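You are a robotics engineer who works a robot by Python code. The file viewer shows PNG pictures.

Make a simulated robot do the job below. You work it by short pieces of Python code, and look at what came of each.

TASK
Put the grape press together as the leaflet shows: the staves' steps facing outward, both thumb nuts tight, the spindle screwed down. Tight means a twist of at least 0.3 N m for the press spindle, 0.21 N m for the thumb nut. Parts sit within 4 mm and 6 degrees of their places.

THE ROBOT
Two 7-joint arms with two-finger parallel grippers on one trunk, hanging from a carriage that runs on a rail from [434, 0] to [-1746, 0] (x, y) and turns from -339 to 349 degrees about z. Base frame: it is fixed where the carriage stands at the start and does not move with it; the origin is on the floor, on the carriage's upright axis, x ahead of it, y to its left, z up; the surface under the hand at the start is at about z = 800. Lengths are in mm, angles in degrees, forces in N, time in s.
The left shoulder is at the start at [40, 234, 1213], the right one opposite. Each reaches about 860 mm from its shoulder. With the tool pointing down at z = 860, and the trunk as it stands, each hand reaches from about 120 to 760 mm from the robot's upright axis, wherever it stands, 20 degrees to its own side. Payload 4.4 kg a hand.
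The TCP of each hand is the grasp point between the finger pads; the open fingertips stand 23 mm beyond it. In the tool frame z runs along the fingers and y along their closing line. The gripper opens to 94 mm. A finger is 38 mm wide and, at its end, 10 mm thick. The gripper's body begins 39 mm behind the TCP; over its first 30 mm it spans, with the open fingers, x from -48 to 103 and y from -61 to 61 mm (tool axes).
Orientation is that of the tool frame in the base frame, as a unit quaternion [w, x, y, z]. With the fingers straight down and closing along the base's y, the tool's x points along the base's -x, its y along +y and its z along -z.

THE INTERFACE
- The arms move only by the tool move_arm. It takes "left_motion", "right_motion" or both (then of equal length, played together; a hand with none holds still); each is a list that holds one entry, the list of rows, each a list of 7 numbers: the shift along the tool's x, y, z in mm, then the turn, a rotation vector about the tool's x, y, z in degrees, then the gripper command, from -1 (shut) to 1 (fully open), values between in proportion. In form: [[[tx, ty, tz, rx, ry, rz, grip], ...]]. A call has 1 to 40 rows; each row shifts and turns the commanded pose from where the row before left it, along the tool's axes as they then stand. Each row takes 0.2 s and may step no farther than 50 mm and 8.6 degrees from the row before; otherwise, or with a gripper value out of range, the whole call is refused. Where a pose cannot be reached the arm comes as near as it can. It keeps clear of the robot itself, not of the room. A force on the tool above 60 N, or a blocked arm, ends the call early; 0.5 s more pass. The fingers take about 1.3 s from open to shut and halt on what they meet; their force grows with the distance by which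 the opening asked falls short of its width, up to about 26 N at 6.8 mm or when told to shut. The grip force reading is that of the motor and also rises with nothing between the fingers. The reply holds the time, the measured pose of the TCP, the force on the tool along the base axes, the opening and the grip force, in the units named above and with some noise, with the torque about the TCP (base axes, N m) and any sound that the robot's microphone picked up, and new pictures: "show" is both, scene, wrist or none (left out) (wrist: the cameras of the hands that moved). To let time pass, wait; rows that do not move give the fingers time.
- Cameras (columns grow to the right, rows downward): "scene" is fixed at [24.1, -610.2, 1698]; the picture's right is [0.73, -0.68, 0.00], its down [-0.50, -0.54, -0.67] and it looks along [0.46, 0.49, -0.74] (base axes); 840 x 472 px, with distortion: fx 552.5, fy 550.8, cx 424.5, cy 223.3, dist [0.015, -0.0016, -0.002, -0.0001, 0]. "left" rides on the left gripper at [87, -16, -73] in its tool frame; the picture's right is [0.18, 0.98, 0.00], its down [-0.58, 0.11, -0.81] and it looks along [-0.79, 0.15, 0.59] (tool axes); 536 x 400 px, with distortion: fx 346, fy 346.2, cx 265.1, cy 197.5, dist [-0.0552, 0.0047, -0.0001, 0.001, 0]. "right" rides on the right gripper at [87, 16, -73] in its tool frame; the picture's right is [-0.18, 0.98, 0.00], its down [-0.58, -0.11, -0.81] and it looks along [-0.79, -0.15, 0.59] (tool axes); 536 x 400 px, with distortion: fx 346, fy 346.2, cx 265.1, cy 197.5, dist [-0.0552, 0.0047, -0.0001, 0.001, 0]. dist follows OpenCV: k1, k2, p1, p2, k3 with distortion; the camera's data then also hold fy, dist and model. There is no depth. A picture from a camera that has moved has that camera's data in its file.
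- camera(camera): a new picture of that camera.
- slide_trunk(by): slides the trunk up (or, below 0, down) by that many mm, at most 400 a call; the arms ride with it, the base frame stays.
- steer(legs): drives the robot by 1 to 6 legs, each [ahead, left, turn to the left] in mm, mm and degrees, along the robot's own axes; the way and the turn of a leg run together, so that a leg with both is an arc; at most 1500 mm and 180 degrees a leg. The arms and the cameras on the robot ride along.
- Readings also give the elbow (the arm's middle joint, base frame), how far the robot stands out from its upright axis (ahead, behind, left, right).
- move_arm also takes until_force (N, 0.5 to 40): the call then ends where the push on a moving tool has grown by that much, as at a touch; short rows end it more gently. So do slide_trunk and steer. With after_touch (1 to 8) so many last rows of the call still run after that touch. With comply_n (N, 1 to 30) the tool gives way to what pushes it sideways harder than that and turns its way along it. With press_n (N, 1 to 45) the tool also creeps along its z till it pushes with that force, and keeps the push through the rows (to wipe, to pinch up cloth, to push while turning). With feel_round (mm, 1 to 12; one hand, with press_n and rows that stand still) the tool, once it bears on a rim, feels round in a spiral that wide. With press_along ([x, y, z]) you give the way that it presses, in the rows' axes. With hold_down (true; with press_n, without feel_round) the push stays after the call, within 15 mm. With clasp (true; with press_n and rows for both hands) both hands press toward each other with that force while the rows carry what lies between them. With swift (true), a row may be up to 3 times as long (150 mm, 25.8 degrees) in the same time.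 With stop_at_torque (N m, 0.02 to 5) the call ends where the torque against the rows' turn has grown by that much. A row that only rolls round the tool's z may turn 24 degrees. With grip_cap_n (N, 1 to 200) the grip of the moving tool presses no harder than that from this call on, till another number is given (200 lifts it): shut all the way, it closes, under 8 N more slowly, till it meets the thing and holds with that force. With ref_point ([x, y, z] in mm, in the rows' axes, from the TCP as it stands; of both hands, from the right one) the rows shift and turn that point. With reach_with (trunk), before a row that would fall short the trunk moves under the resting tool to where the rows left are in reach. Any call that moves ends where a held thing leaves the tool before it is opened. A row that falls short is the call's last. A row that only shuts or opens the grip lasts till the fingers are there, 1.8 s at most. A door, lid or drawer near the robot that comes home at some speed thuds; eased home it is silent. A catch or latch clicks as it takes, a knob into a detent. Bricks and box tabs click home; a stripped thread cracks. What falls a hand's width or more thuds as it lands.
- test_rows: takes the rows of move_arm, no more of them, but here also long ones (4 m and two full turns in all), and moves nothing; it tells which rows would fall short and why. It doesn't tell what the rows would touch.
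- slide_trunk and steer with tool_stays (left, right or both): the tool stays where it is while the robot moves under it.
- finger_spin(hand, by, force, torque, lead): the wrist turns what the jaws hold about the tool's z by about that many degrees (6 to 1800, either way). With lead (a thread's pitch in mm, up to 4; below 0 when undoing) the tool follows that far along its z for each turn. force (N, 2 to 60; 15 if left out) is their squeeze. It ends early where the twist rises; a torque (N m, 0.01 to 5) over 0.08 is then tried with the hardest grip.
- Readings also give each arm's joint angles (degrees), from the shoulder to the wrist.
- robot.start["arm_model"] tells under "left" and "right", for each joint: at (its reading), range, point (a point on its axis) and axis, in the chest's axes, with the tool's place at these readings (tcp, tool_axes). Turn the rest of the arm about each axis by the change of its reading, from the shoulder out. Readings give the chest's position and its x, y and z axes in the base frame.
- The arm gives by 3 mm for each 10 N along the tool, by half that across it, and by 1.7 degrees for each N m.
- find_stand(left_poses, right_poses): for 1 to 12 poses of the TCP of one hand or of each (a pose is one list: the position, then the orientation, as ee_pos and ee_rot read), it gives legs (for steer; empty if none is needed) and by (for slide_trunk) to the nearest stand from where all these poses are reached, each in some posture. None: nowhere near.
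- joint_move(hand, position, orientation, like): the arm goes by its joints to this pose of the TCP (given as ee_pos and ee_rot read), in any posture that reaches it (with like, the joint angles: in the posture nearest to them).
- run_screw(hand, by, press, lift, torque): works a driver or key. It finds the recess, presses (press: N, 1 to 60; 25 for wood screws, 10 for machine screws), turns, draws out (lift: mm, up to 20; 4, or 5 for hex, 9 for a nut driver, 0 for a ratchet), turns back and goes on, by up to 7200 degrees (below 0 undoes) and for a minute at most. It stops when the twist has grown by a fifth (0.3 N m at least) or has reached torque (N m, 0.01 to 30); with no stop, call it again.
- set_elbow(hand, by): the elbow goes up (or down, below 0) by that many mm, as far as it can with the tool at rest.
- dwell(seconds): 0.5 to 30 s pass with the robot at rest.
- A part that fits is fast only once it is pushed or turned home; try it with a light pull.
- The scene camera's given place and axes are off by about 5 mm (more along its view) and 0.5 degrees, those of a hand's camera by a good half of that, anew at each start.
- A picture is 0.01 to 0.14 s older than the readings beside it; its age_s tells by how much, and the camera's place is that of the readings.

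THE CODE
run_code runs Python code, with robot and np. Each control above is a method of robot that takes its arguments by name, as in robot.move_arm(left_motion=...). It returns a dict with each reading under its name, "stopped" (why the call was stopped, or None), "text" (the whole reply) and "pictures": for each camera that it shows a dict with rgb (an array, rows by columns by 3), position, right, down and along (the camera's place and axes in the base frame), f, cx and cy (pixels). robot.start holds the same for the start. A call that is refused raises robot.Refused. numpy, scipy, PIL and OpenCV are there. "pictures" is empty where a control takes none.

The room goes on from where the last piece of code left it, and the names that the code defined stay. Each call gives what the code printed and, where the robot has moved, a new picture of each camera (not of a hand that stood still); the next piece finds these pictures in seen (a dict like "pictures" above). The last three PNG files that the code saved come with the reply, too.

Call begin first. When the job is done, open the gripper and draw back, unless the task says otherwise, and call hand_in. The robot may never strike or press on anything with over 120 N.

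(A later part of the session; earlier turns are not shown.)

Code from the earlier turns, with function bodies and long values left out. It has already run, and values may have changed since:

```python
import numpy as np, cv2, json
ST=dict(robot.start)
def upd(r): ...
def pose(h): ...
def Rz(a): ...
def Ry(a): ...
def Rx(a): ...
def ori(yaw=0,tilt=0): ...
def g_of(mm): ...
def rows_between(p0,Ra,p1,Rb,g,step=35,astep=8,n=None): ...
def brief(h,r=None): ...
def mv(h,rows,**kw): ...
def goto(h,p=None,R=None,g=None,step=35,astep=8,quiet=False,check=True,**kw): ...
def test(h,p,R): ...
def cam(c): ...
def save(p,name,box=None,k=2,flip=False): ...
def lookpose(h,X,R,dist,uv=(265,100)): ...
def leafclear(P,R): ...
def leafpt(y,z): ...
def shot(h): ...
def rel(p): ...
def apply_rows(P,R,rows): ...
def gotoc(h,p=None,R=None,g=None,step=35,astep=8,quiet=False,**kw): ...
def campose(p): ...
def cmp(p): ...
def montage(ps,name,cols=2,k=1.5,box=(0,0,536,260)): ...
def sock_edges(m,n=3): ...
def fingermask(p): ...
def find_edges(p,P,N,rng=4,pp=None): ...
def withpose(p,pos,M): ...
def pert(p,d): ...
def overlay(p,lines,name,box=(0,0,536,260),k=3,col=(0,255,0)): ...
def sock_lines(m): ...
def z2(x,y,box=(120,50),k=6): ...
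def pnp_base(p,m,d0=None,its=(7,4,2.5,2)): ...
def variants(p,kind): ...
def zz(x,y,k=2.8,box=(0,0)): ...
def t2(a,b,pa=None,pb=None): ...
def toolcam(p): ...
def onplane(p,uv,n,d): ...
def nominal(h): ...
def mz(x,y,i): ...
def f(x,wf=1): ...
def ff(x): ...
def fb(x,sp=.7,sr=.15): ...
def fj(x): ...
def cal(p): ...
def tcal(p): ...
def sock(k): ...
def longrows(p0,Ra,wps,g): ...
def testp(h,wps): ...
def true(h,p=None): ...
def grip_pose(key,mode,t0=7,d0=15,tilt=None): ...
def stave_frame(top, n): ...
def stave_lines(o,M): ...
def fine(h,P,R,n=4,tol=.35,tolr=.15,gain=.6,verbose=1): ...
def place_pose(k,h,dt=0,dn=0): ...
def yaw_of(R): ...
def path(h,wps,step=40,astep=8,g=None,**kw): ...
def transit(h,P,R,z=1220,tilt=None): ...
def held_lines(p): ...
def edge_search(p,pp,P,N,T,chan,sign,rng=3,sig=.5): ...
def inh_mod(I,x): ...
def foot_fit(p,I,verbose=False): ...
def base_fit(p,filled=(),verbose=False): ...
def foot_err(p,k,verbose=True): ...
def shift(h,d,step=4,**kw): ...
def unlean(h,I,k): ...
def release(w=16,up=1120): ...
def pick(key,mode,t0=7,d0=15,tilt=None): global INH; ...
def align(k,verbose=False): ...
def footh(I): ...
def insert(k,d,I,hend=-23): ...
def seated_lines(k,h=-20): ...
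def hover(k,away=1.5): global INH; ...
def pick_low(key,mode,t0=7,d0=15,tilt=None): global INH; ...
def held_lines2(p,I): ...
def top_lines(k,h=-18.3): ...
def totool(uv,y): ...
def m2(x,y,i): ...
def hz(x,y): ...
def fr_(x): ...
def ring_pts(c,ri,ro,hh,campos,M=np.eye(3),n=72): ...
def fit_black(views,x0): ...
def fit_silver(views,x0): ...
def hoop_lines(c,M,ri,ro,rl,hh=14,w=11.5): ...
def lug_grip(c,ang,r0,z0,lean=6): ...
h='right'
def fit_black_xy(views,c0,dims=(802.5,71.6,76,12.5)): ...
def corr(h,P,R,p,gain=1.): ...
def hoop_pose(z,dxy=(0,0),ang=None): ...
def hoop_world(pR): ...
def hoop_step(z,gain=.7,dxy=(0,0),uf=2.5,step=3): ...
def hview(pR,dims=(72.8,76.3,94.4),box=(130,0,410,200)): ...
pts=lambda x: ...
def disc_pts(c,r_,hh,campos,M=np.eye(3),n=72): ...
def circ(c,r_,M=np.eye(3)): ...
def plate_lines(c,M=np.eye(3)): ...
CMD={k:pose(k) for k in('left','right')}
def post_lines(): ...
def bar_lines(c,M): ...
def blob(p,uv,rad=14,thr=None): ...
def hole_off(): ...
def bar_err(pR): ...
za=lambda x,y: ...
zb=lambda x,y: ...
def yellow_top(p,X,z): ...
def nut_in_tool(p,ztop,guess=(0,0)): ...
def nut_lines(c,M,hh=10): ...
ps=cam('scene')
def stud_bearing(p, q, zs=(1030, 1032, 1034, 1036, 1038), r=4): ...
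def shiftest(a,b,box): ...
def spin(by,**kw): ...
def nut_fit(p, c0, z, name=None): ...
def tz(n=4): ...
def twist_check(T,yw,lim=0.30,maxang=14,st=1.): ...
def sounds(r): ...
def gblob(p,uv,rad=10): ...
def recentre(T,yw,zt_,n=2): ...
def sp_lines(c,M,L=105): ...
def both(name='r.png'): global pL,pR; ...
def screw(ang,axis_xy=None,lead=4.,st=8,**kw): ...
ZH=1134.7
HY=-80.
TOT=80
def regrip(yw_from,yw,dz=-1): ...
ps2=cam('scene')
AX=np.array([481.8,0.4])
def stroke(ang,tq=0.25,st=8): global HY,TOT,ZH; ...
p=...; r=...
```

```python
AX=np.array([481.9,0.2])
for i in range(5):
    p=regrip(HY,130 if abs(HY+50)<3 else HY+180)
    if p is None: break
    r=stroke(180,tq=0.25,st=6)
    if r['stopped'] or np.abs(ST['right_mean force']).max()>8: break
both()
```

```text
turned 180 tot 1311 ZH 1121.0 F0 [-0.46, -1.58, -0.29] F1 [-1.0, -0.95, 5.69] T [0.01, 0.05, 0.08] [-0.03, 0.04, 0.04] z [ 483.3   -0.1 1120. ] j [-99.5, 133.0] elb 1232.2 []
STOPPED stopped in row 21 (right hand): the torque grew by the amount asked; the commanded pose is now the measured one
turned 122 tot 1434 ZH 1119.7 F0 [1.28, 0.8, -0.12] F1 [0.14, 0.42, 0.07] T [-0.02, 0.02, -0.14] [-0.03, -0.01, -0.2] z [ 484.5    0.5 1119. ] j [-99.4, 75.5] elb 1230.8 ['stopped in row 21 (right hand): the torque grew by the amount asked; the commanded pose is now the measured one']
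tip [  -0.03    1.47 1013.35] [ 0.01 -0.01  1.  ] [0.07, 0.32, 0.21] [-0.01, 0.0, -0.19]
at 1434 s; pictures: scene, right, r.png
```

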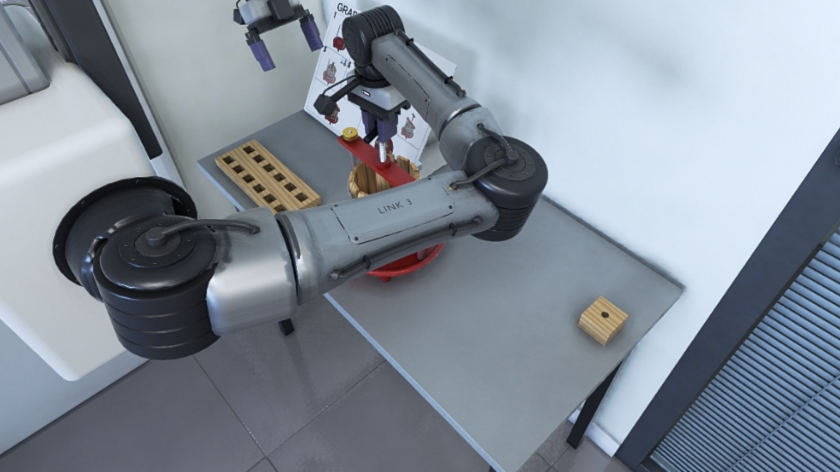

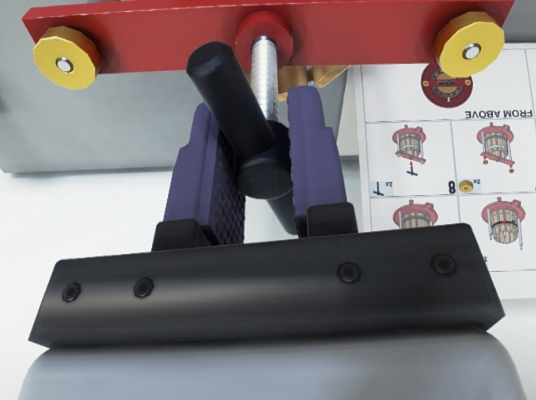

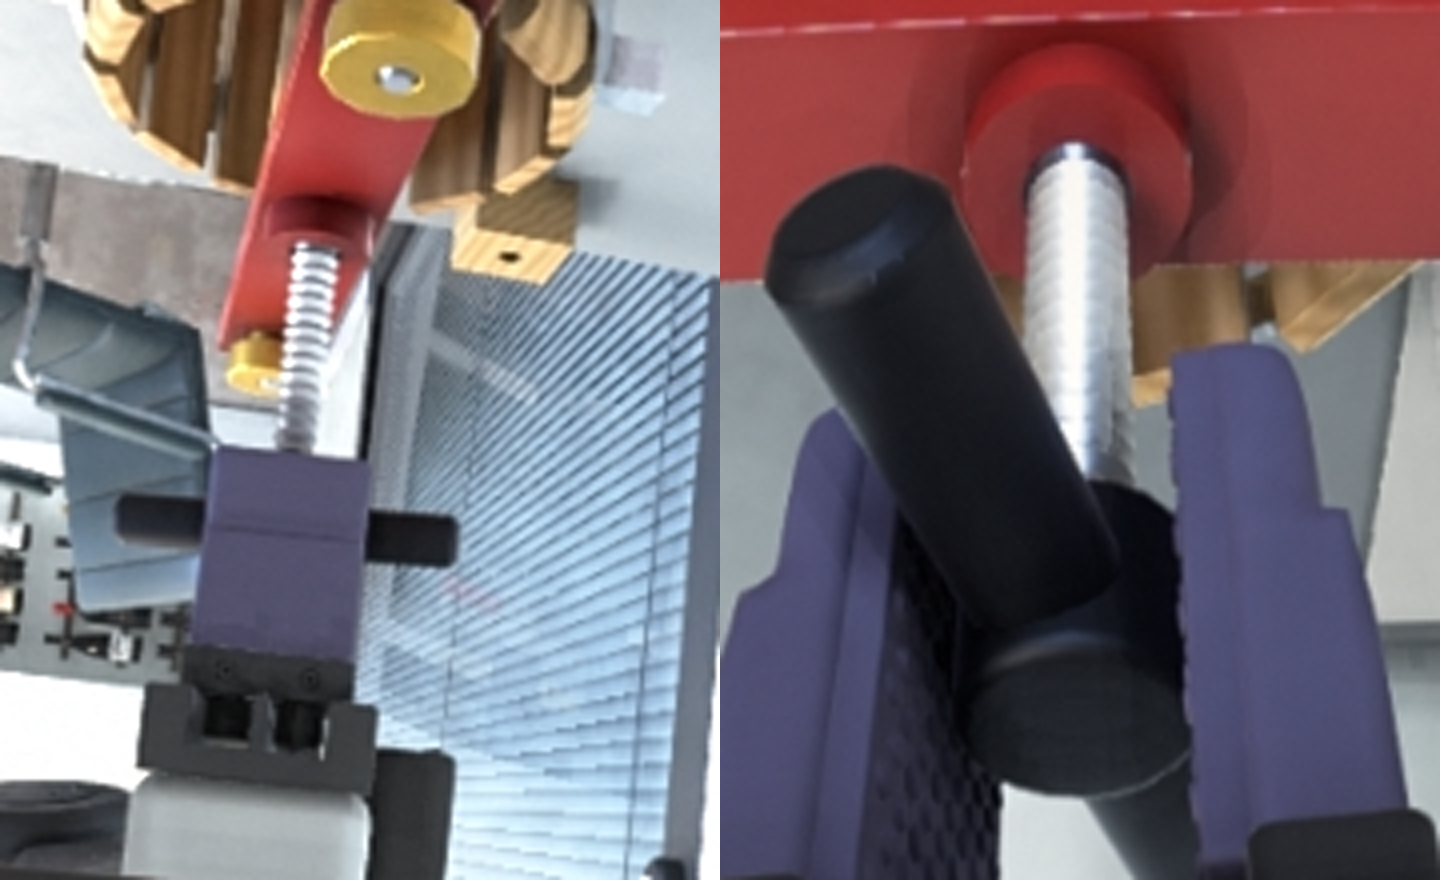

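```python
a=0
while a<50:
    r=screw(2,None,lead=0);a+=2;Tn=ST['right_wrist_torque'][2];t=tz(2)
    print(a,'yaw %.1f'%yaw_of(pose(h)[1]),'T %.2f %.3f'%(Tn,t),ST['right_mean force'],ST['right_opening'],[s for s in sounds(r) if 'joints allow' not in s])
    if t>0.48 or r['stopped']: break
both()
```

```text
2 yaw 6.5 T 0.29 0.300 [0.02, 0.09, 0.02] 21.4 []
4 yaw 4.6 T 0.34 0.280 [0.26, -0.24, 0.02] 21.4 []
6 yaw 2.6 T 0.35 0.355 [0.1, -0.1, -0.1] 21.4 []
8 yaw 0.9 T 0.44 0.370 [0.32, -0.34, -0.31] 21.4 []
10 yaw -1.1 T 0.45 0.445 [0.26, -0.32, -0.03] 21.4 []
12 yaw -3.2 T 0.48 0.475 [0.52, -0.26, -0.13] 21.4 []
14 yaw -5.0 T 0.53 0.505 [0.16, 0.33, -0.04] 21.4 []
tip [   0.71    0.97 1014.44] [ 0.01 -0.01  1.  ] [0.31, -0.06, 0.14] [-0.02, 0.02, 0.49]
at 1445 s; pictures: scene, right, r.png
```

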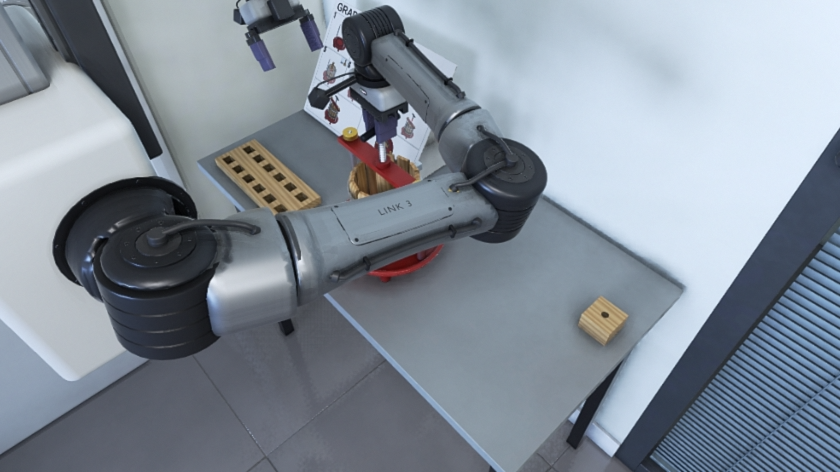

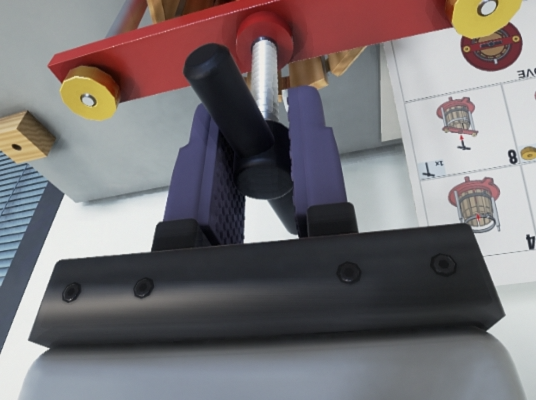

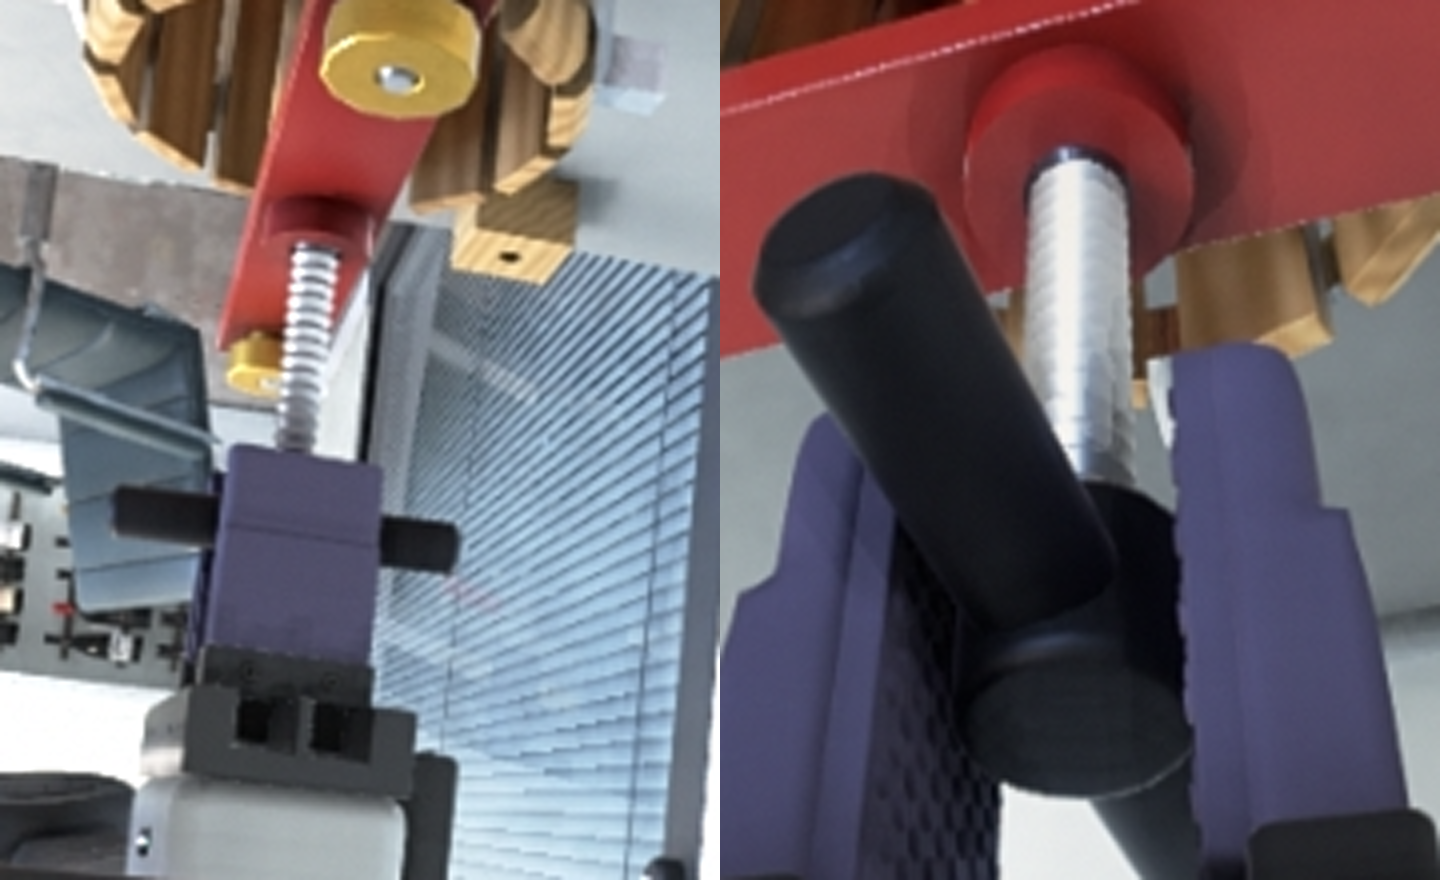

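```python
gotoc(h,g=g_of(46),quiet=True)
gotoc(h,CMD[h][0]+[0,0,45],quiet=True,step=12)
p=shot(h);pTop=p;print(nut_fit(p,[480.7,-99.7],1042.5),nut_fit(p,[484,100.5],1042.5))
T=np.array([480.8,-99.7,1054.])
wps=[((482,0,1170),ori(30)),((481.5,-99,1170),ori(90)),((481.5,-99,1100),ori(90))]
print(testp(h,wps));path(h,wps,step=20)
p=shot(h);print(nut_fit(p,T,1042.5),ST['right_joint angles'],ST['right_elbow'])
P1,R1=corr(h,T+[0,0,46],ori(90),p,.7);r=gotoc(h,P1-[0,0,46],R1,step=6,until_force=4)
p=recentre(T,90,1042.5,1);print(nut_fit(p,T,1042.5))
save(p,'r.png',k=2)
```

```text
(array([481.86, -98.88]), np.float64(14.607346522687273), np.float64(3.572050761626004), np.float64(0.1673780286844115), np.float64(0.04439405190916723)) (array([484. , 100.5]), np.float64(10.999999999999995), np.float64(5.329070518200751e-15), np.float64(1.0313436425714886e-15), np.float64(5.329070518200751e-15))
every row is in reach
(array([ 480.89, -101.12]), np.float64(14.663162653623573), np.float64(3.1429220681945704), np.float64(0.19840010751282536), np.float64(0.04136708965771074)) [82.4, 32.3, -83.3, 110.9, 85.0, -94.7, -13.0] [382.2, -408.8, 1237.9]
right t 1454.4 p [ 482.   -96.6 1054.9] yaw 90.2 z [-0.  0. -1.] F [0.6, 0.5, -0.1] T [0.01, 0.02, -0.03] open 46.4 ff 0.1 stop None
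[ 481.53 -100.11 1053.62] [ 481.12 -102.15] [0.07, -0.29, 0.24]
(array([ 481.12, -102.15]), np.float64(14.521480418700746), np.float64(3.475791989851757), np.float64(0.17831975144975284), np.float64(0.05049676402033487))
at 1456 s; pictures: scene, right, r.png
```

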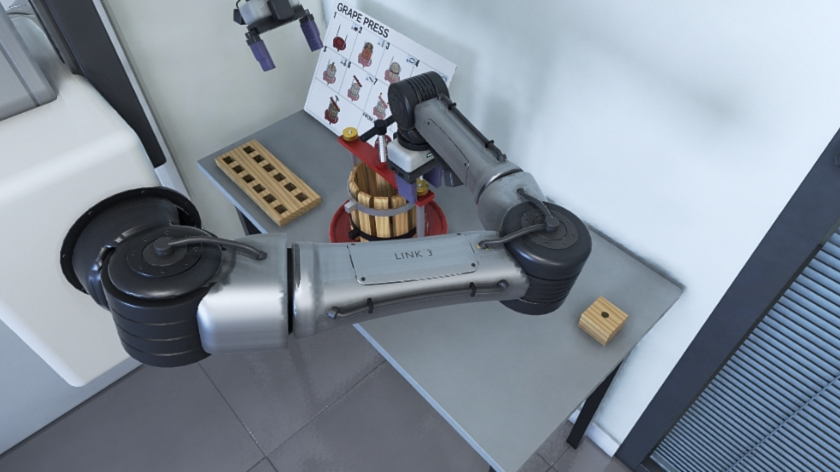

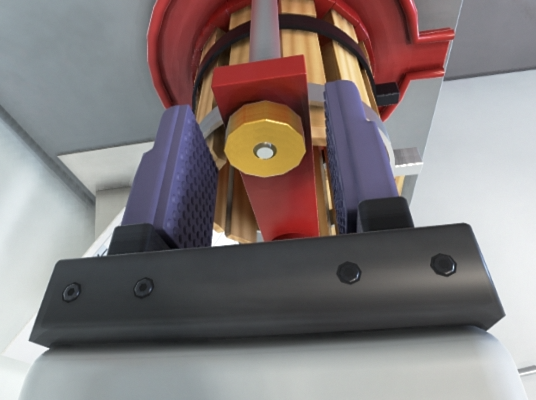

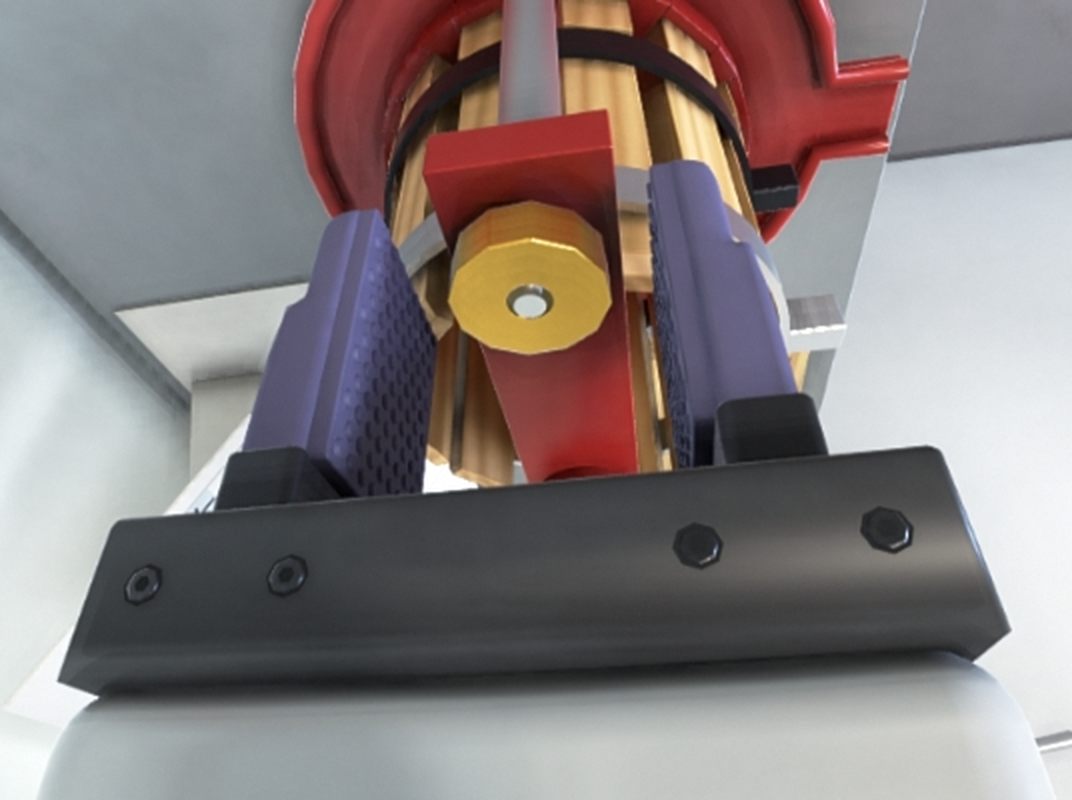

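```python
shift(h,(0,-1,0))
r=spin(35,force=26,lead=1.25,torque=0.35)
p=shot(h);print(campose(p)[0],yaw_of(pose(h)[1]),nut_fit(p,T,1042.5))
```

```text
t: 1468.3
right_ee_pos: [481.3, -99.6, 1054.2]
right_ee_rot: [-0.001, -0.553, 0.833, -0.001]
right_force: [0.2, -0.1, 0.2]
right_mean force: [0.31, 0.09, 0.07]
right_wrist_torque: [0.02, -0.01, -0.01]
right_opening: 45.0
right_finger_force: 0.1
right_joint angles: [76.8, 31.9, -83.6, 109.8, 79.2, -93.3, 9.4]
right_elbow: [378.8, -406.9, 1204.7]
fingers rolled: 19.0
strokes: 2
stopped: the twist at the wrist rose to the torque asked for
[ 481.01 -100.34 1055.76] 67.1576719474841 (array([481.33, -99.98]), np.float64(14.834861590828181), np.float64(29.0362108585674), np.float64(0.21425804158352454), np.float64(0.053202929754951))
at 1469 s; pictures: scene, right
```

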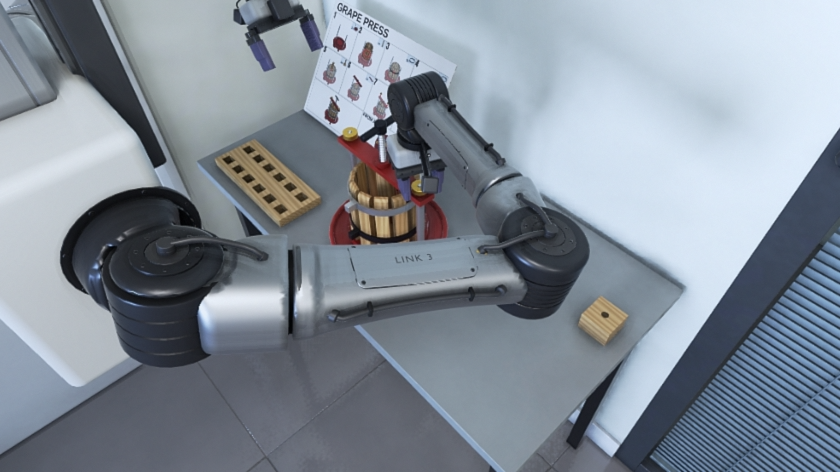

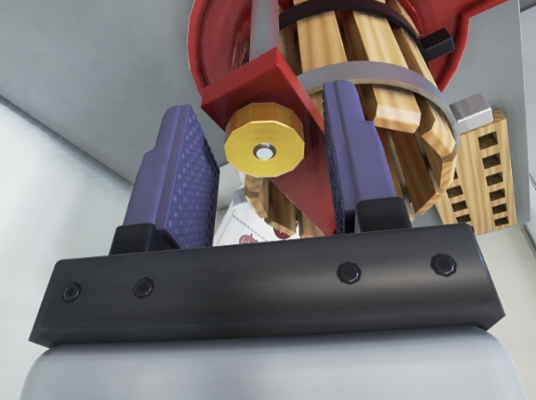

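```python
gotoc(h,CMD[h][0]+[0,0,45],quiet=True,step=12)
gotoc(h,(470,-210,1130),ori(65),quiet=True,step=25)
Rr=ori(60,42);Pr=lookpose(h,np.array([482,0,1000.]),Rr,340,uv=(265,110));print(Pr)
w=[((420,-240,1110),ori(60,20)),(Pr,Rr)];t=testp(h,w);print(t)
if 'every row' in t: path(h,w,step=25,g=1)
brief(h);print(ST['right_elbow'])
p=shot(h);save(p,'r.png',k=4,box=(110,0,420,250))
```

```text
[ 351.14 -178.53 1056.34]
right hand would fall short: row 2 (row 2: joint 4 at its end (1 is at the shoulder); short by 13.0 mm and 2.0 degrees; the last pose is in reach with the trunk moved by 50.0 mm; with reach_with the robot looks for a place from which the rows are in reach)
right t 1471.6 p [ 469.  -209.4 1127.5] yaw 65.1 z [ 0.  0. -1.] F [0.1, -0.7, 0.1] T [0.02, 0.01, -0.03] open 45.0 ff 0.0 stop None
[318.6, -496.3, 1247.5]
at 1472 s; pictures: scene, right, r.png
```

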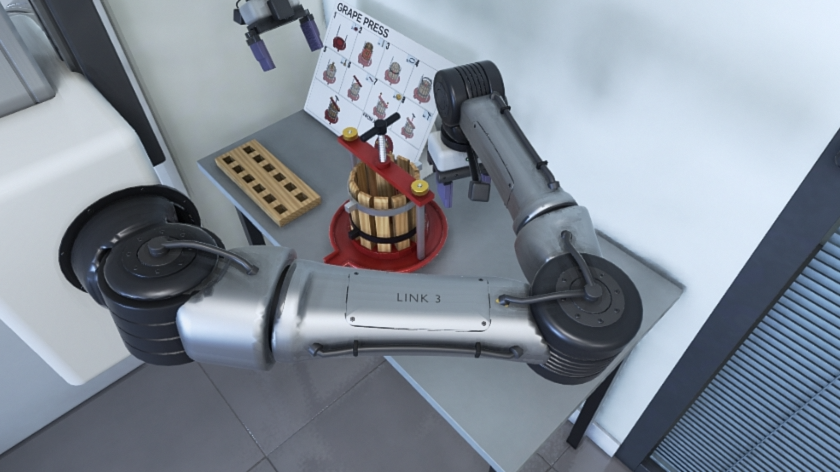

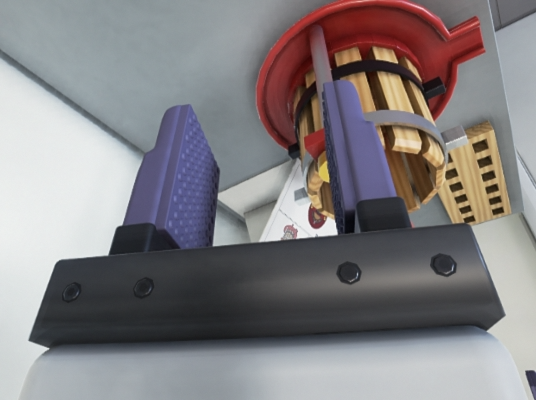

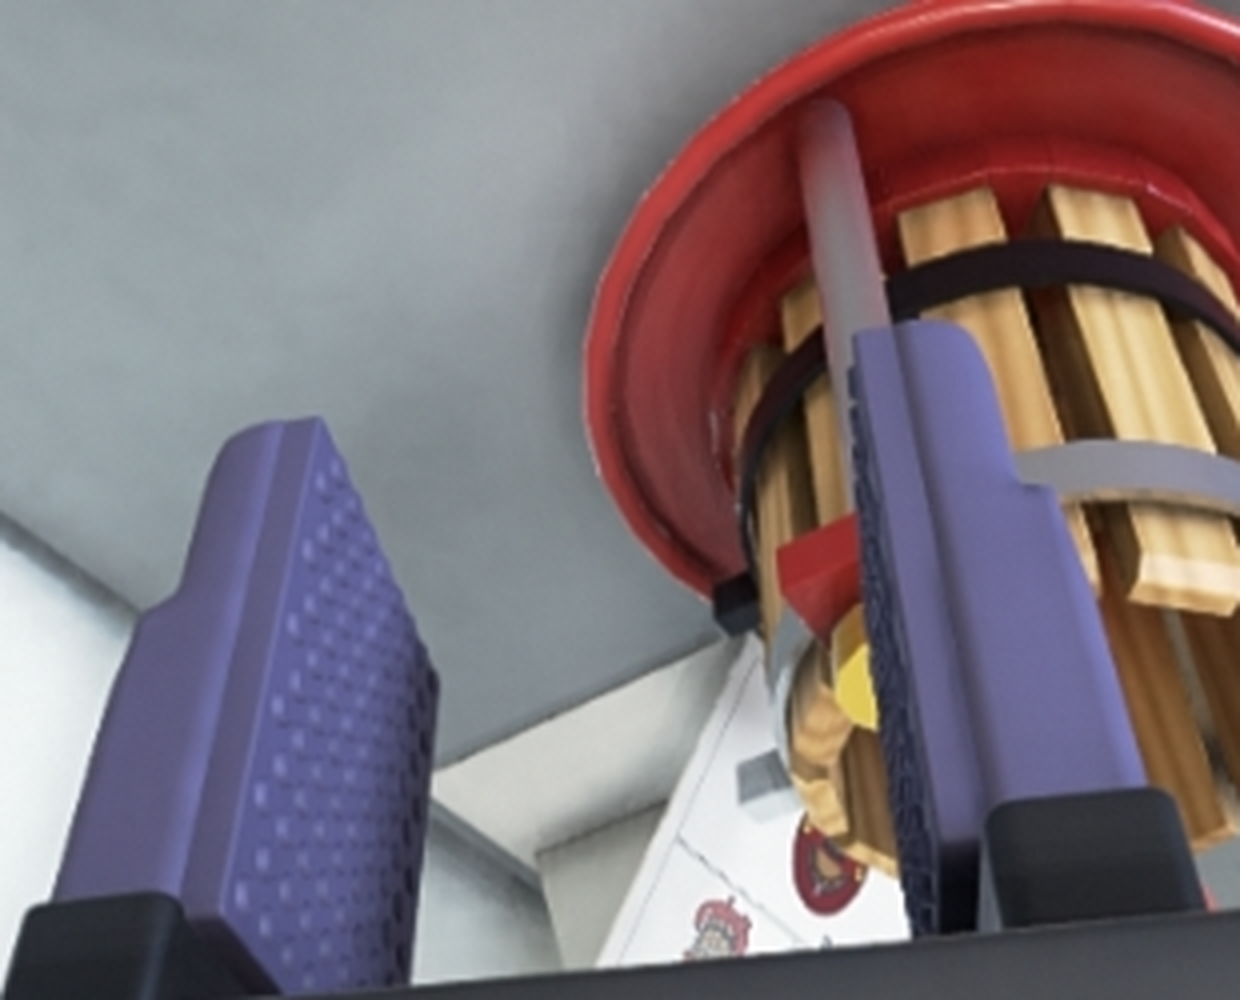

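```python
for yw,tl,d in[(60,52,280),(50,55,270),(45,55,260),(65,55,300),(120,52,300),(130,52,300)]:
    Rr=ori(yw,tl);Pr=lookpose(h,np.array([482,0,1005.]),Rr,d,uv=(265,110))
    w=[((Pr[0]*.5+235,-240,1090),ori(yw,25)),(Pr,Rr)];print(yw,tl,Pr,testp(h,w)[:130])
```

```text
60 52 [ 383.83 -136.06 1023.4 ] every row is in reach
50 55 [ 368.49 -110.67 1015.34] every row is in reach
45 55 [ 367.12  -94.19 1016.05] every row is in reach
65 55 [ 385.24 -161.72 1013.22] every row is in reach
120 52 [ 558.63 -171.42 1023.02] every row is in reach
130 52 [ 587.23 -155.51 1023.02] every row is in reach
at 1472 s; pictures: scene
```

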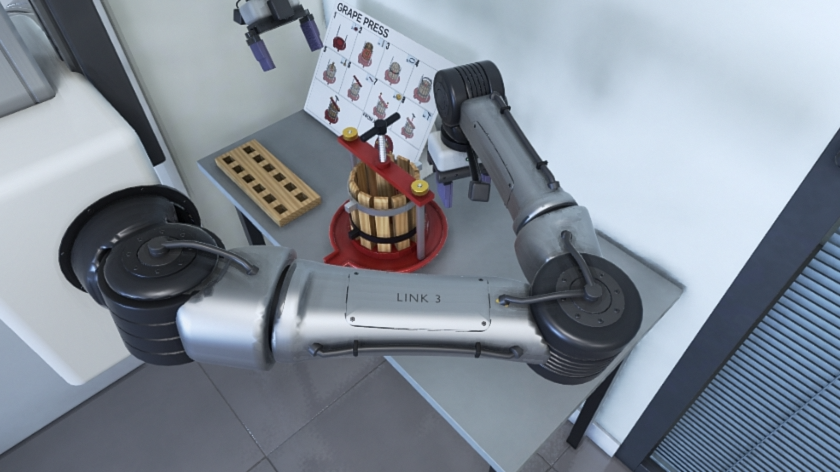

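```python
Rr=ori(58,53);Pr=lookpose(h,np.array([482,0,1005.]),Rr,288,uv=(265,110))
w=[((420,-235,1090),ori(58,25)),(Pr,Rr)];t=testp(h,w);print(Pr,t)
if 'every row' in t: path(h,w,step=20,g=1)
brief(h);print(ST['right_elbow'],ST['right_joint angles'])
p=shot(h);save(p,'r.png',k=4,box=(110,0,420,250),flip=True)
print(cal(p)['position'])
```

```text
[ 373.98 -139.03 1020.19] every row is in reach
right t 1474.7 p [ 374.9 -138.4 1019.7] yaw 58.2 z [ 0.42  0.68 -0.6 ] F [-0.6, -0.4, -0.4] T [0.0, 0.01, 0.0] open 94.0 ff 0.1 stop None
[191.5, -556.5, 1141.8] [43.1, 62.6, -74.1, 139.5, 36.0, -38.4, 25.9]
[ 299.63 -230.72  992.85]
at 1475 s; pictures: scene, right, r.png
```

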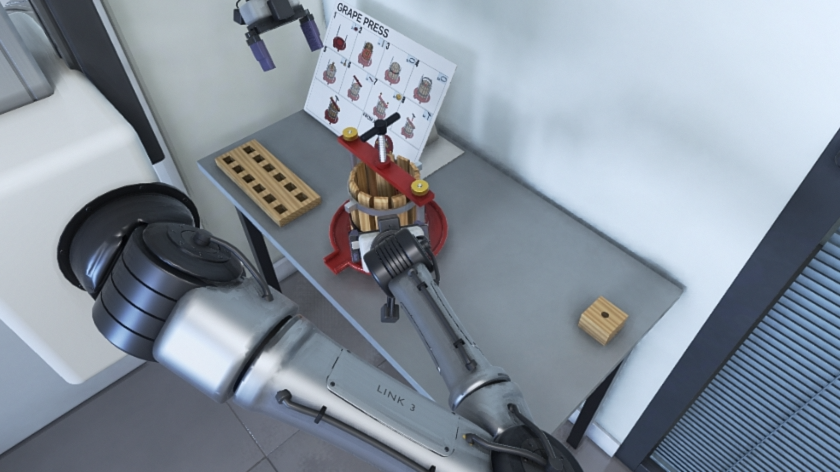

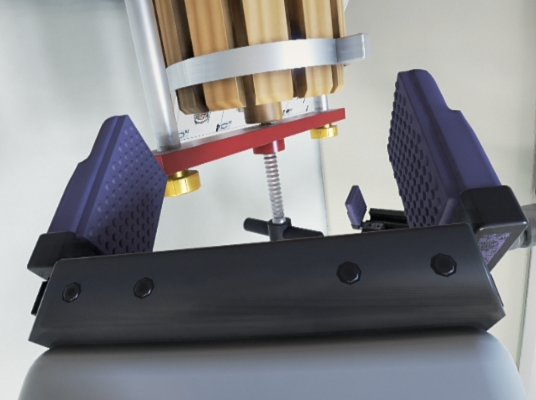

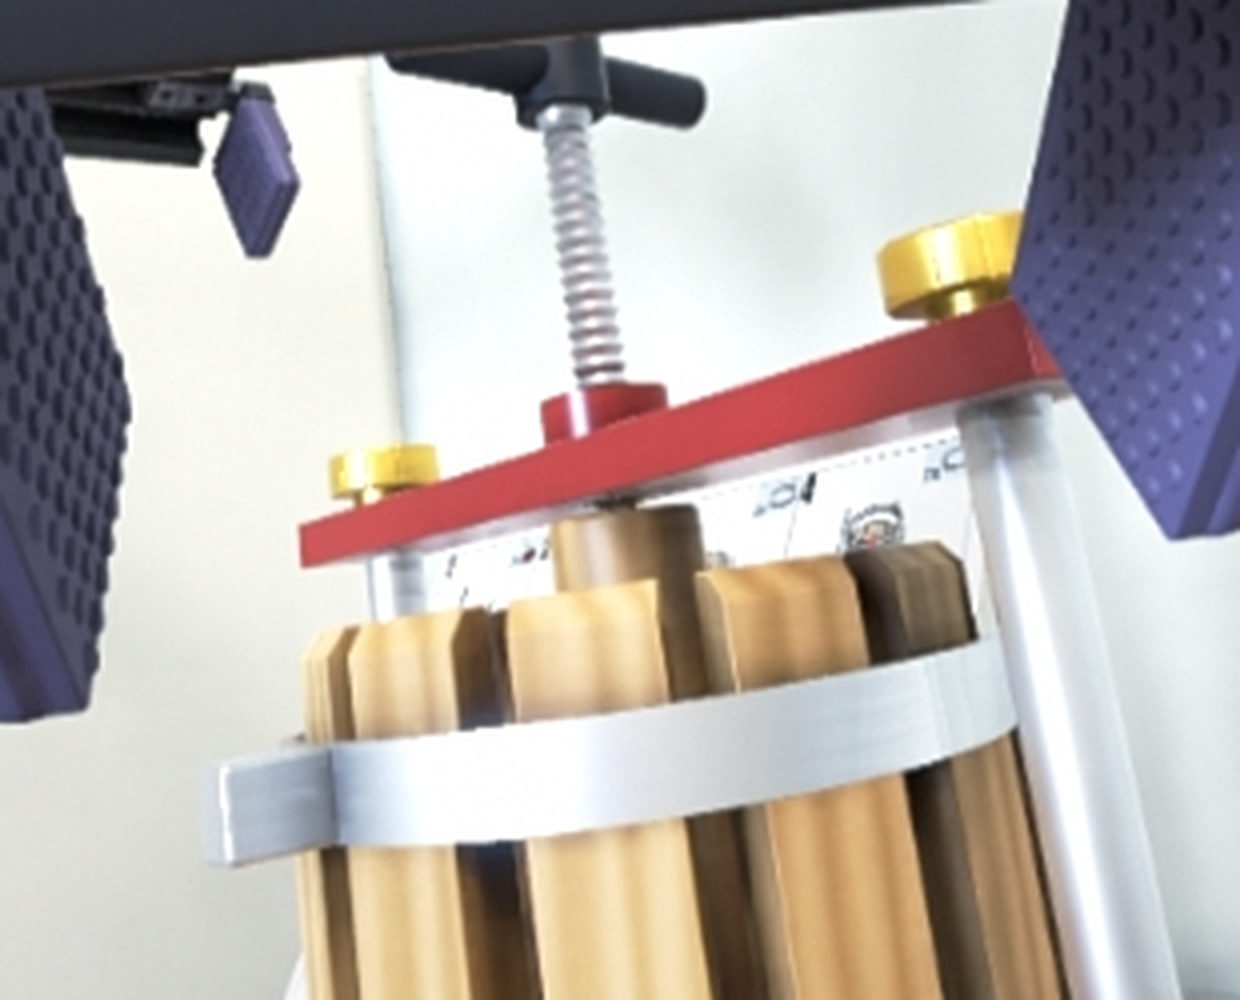

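```python
pSide=p
q=dict(p);q['rgb']=(np.clip((p['rgb']/255.)**.7,0,1)*255).astype(np.uint8);save(q,'r.png',k=14,box=(230,95,310,160),flip=True)
path(h,[((420,-235,1090),ori(58,25)),((430,-300,1130),ori(20,5))],step=25);brief(h)
Rl=ori(0,22);Pl=lookpose('left',np.array([655,410,860.]),Rl,230,uv=(265,110));print(Pl)
w=[((430,300,1150),ori(-40,22)),((470,380,1080),Rl),(Pl,Rl)];t=testp('left',w);print(t)
```

```text
right t 1478.0 p [ 432.  -298.9 1130.6] yaw 19.9 z [ 0.08  0.03 -1.  ] F [-0.7, -0.3, -0.7] T [0.0, -0.01, 0.02] open 94.0 ff 0.0 stop None
[563.08 399.03 935.36]
every row is in reach
at 1478 s; pictures: scene, right, r.png
```

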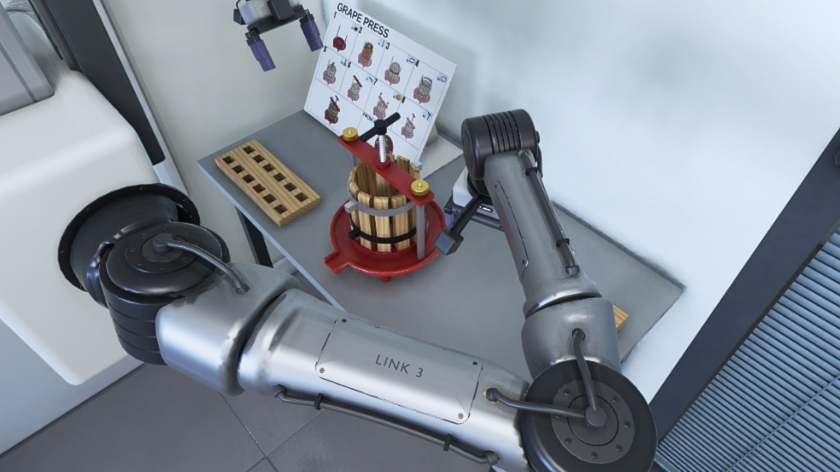

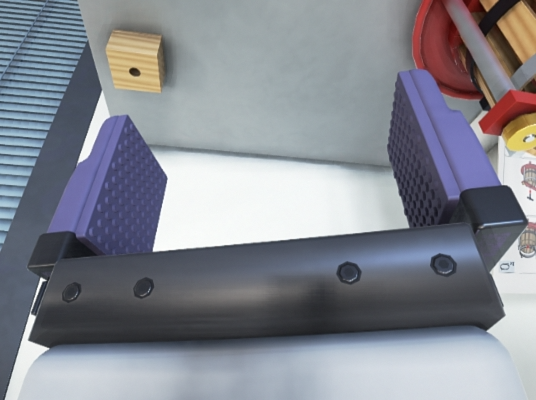

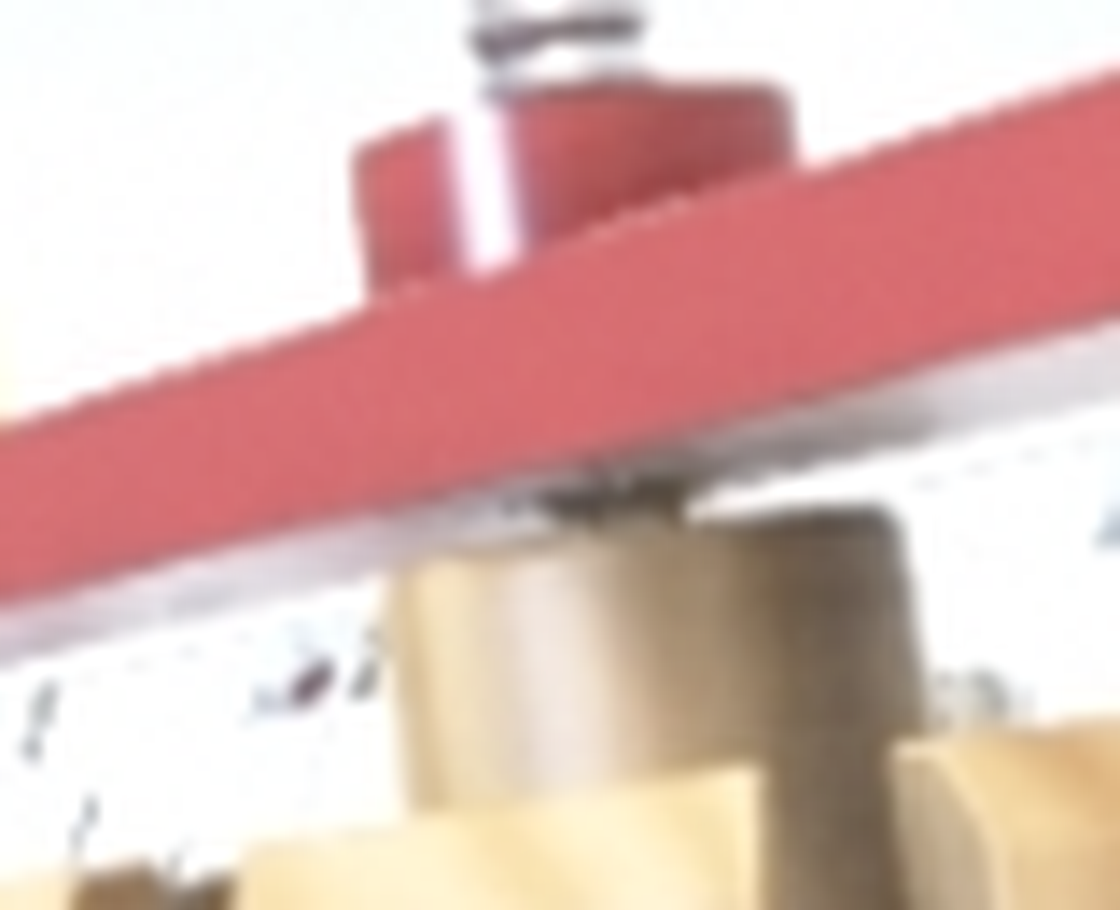

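```python
Pl=lookpose('left',np.array([655,410,860.]),Rl,255,uv=(265,110))
w=[((430,300,1150),ori(-40,22)),((470,380,1080),Rl),(Pl,Rl)];t=testp('left',w);print(Pl,t)
if 'every row' in t: path('left',w,step=25)
brief('left');pL=shot('left');save(pL,'l.png',k=5,box=(140,0,400,220),flip=True)
```

```text
[541.35 396.1  947.37] every row is in reach
left t 1482.2 p [542.5 399.1 945.9] yaw -0.2 z [ 0.37 -0.   -0.93] F [0.1, -1.0, -0.7] T [-0.02, -0.02, -0.02] open 94.0 ff 0.1 stop None
at 1483 s; pictures: scene, left, l.png
```

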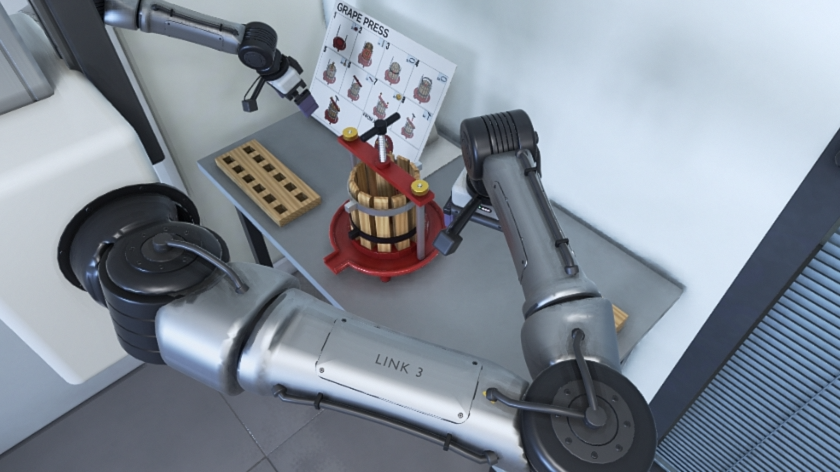

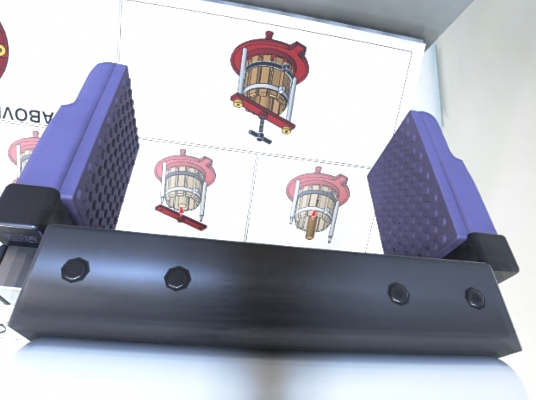

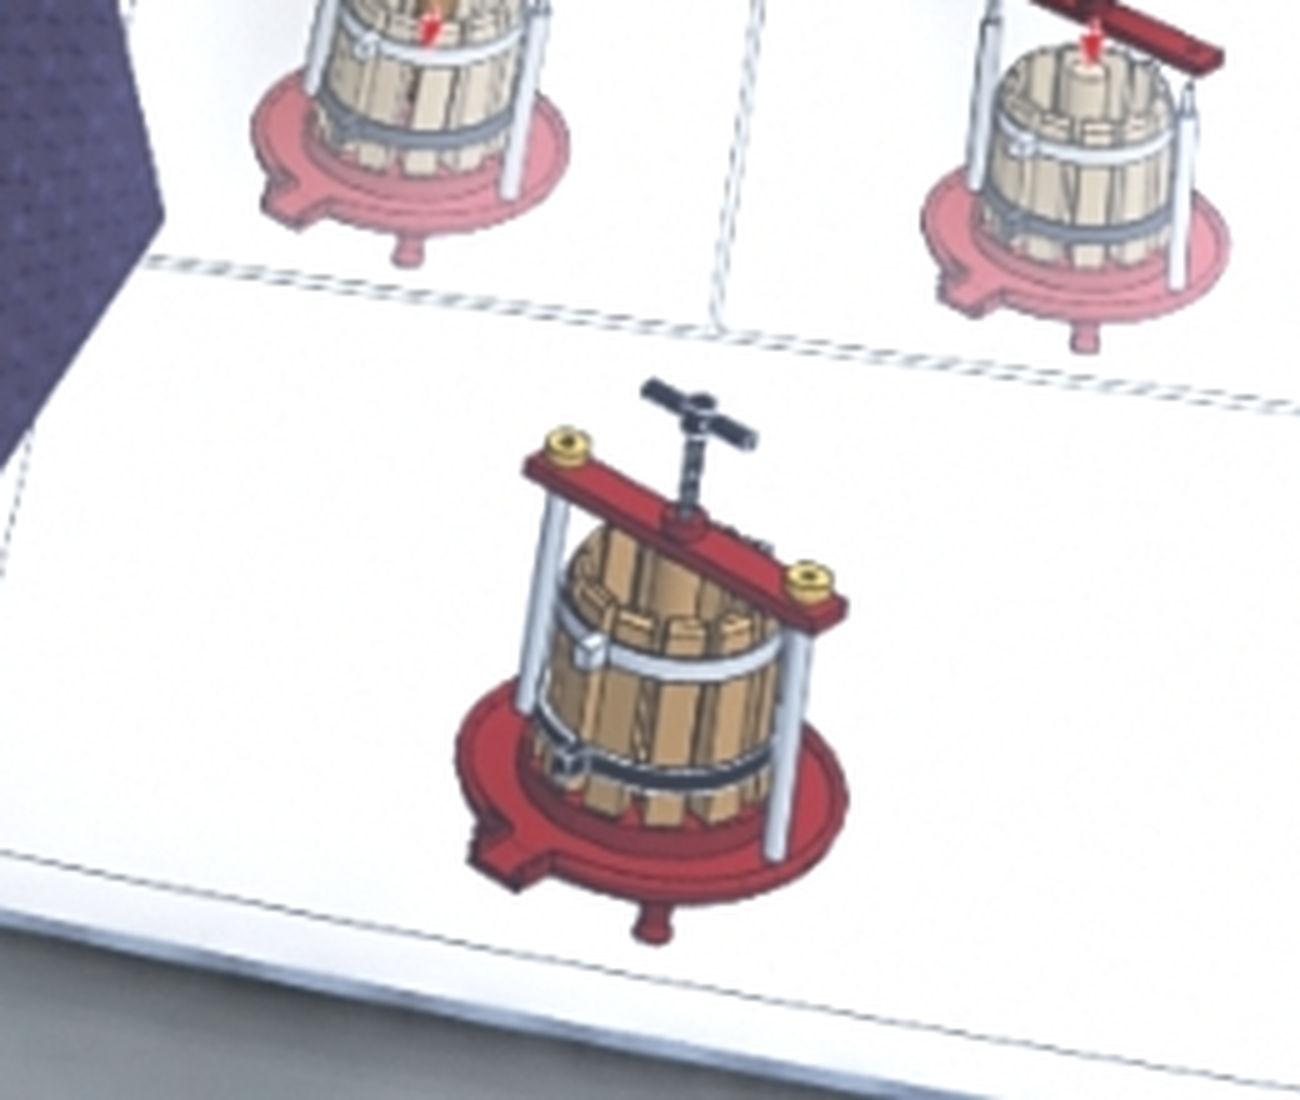

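```python
path('left',[((470,380,1080),Rl),((390,390,1160),ori(0,10))],step=25);brief('left')
w=[((400,-390,1170),ori(0,5))];print(testp(h,w));path(h,w,step=25,g=1);brief(h)
upd(robot.dwell(seconds=2))
ps3=cam('scene');print(shiftest(ps['rgb'],ps3['rgb'],(335,190,445,280)))
save(np.hstack([ps['rgb'][100:290,310:460],ps3['rgb'][100:290,310:460]]),'s.png',k=5)
```

```text
left t 1485.6 p [ 392.7  393.5 1162.4] yaw -0.1 z [ 0.17 -0.   -0.99] F [0.2, -0.7, -0.3] T [-0.03, -0.01, 0.01] open 94.0 ff 0.1 stop None
every row is in reach
right t 1487.0 p [ 402.4 -389.7 1170.7] yaw 0.2 z [ 0.09  0.   -1.  ] F [-0.8, -0.7, 0.0] T [0.0, 0.0, 0.03] open 94.0 ff 0.1 stop None
(array([-0.  ,  0.01], dtype=float32), 0.991)
at 1489 s; pictures: scene, right, left, s.png
```

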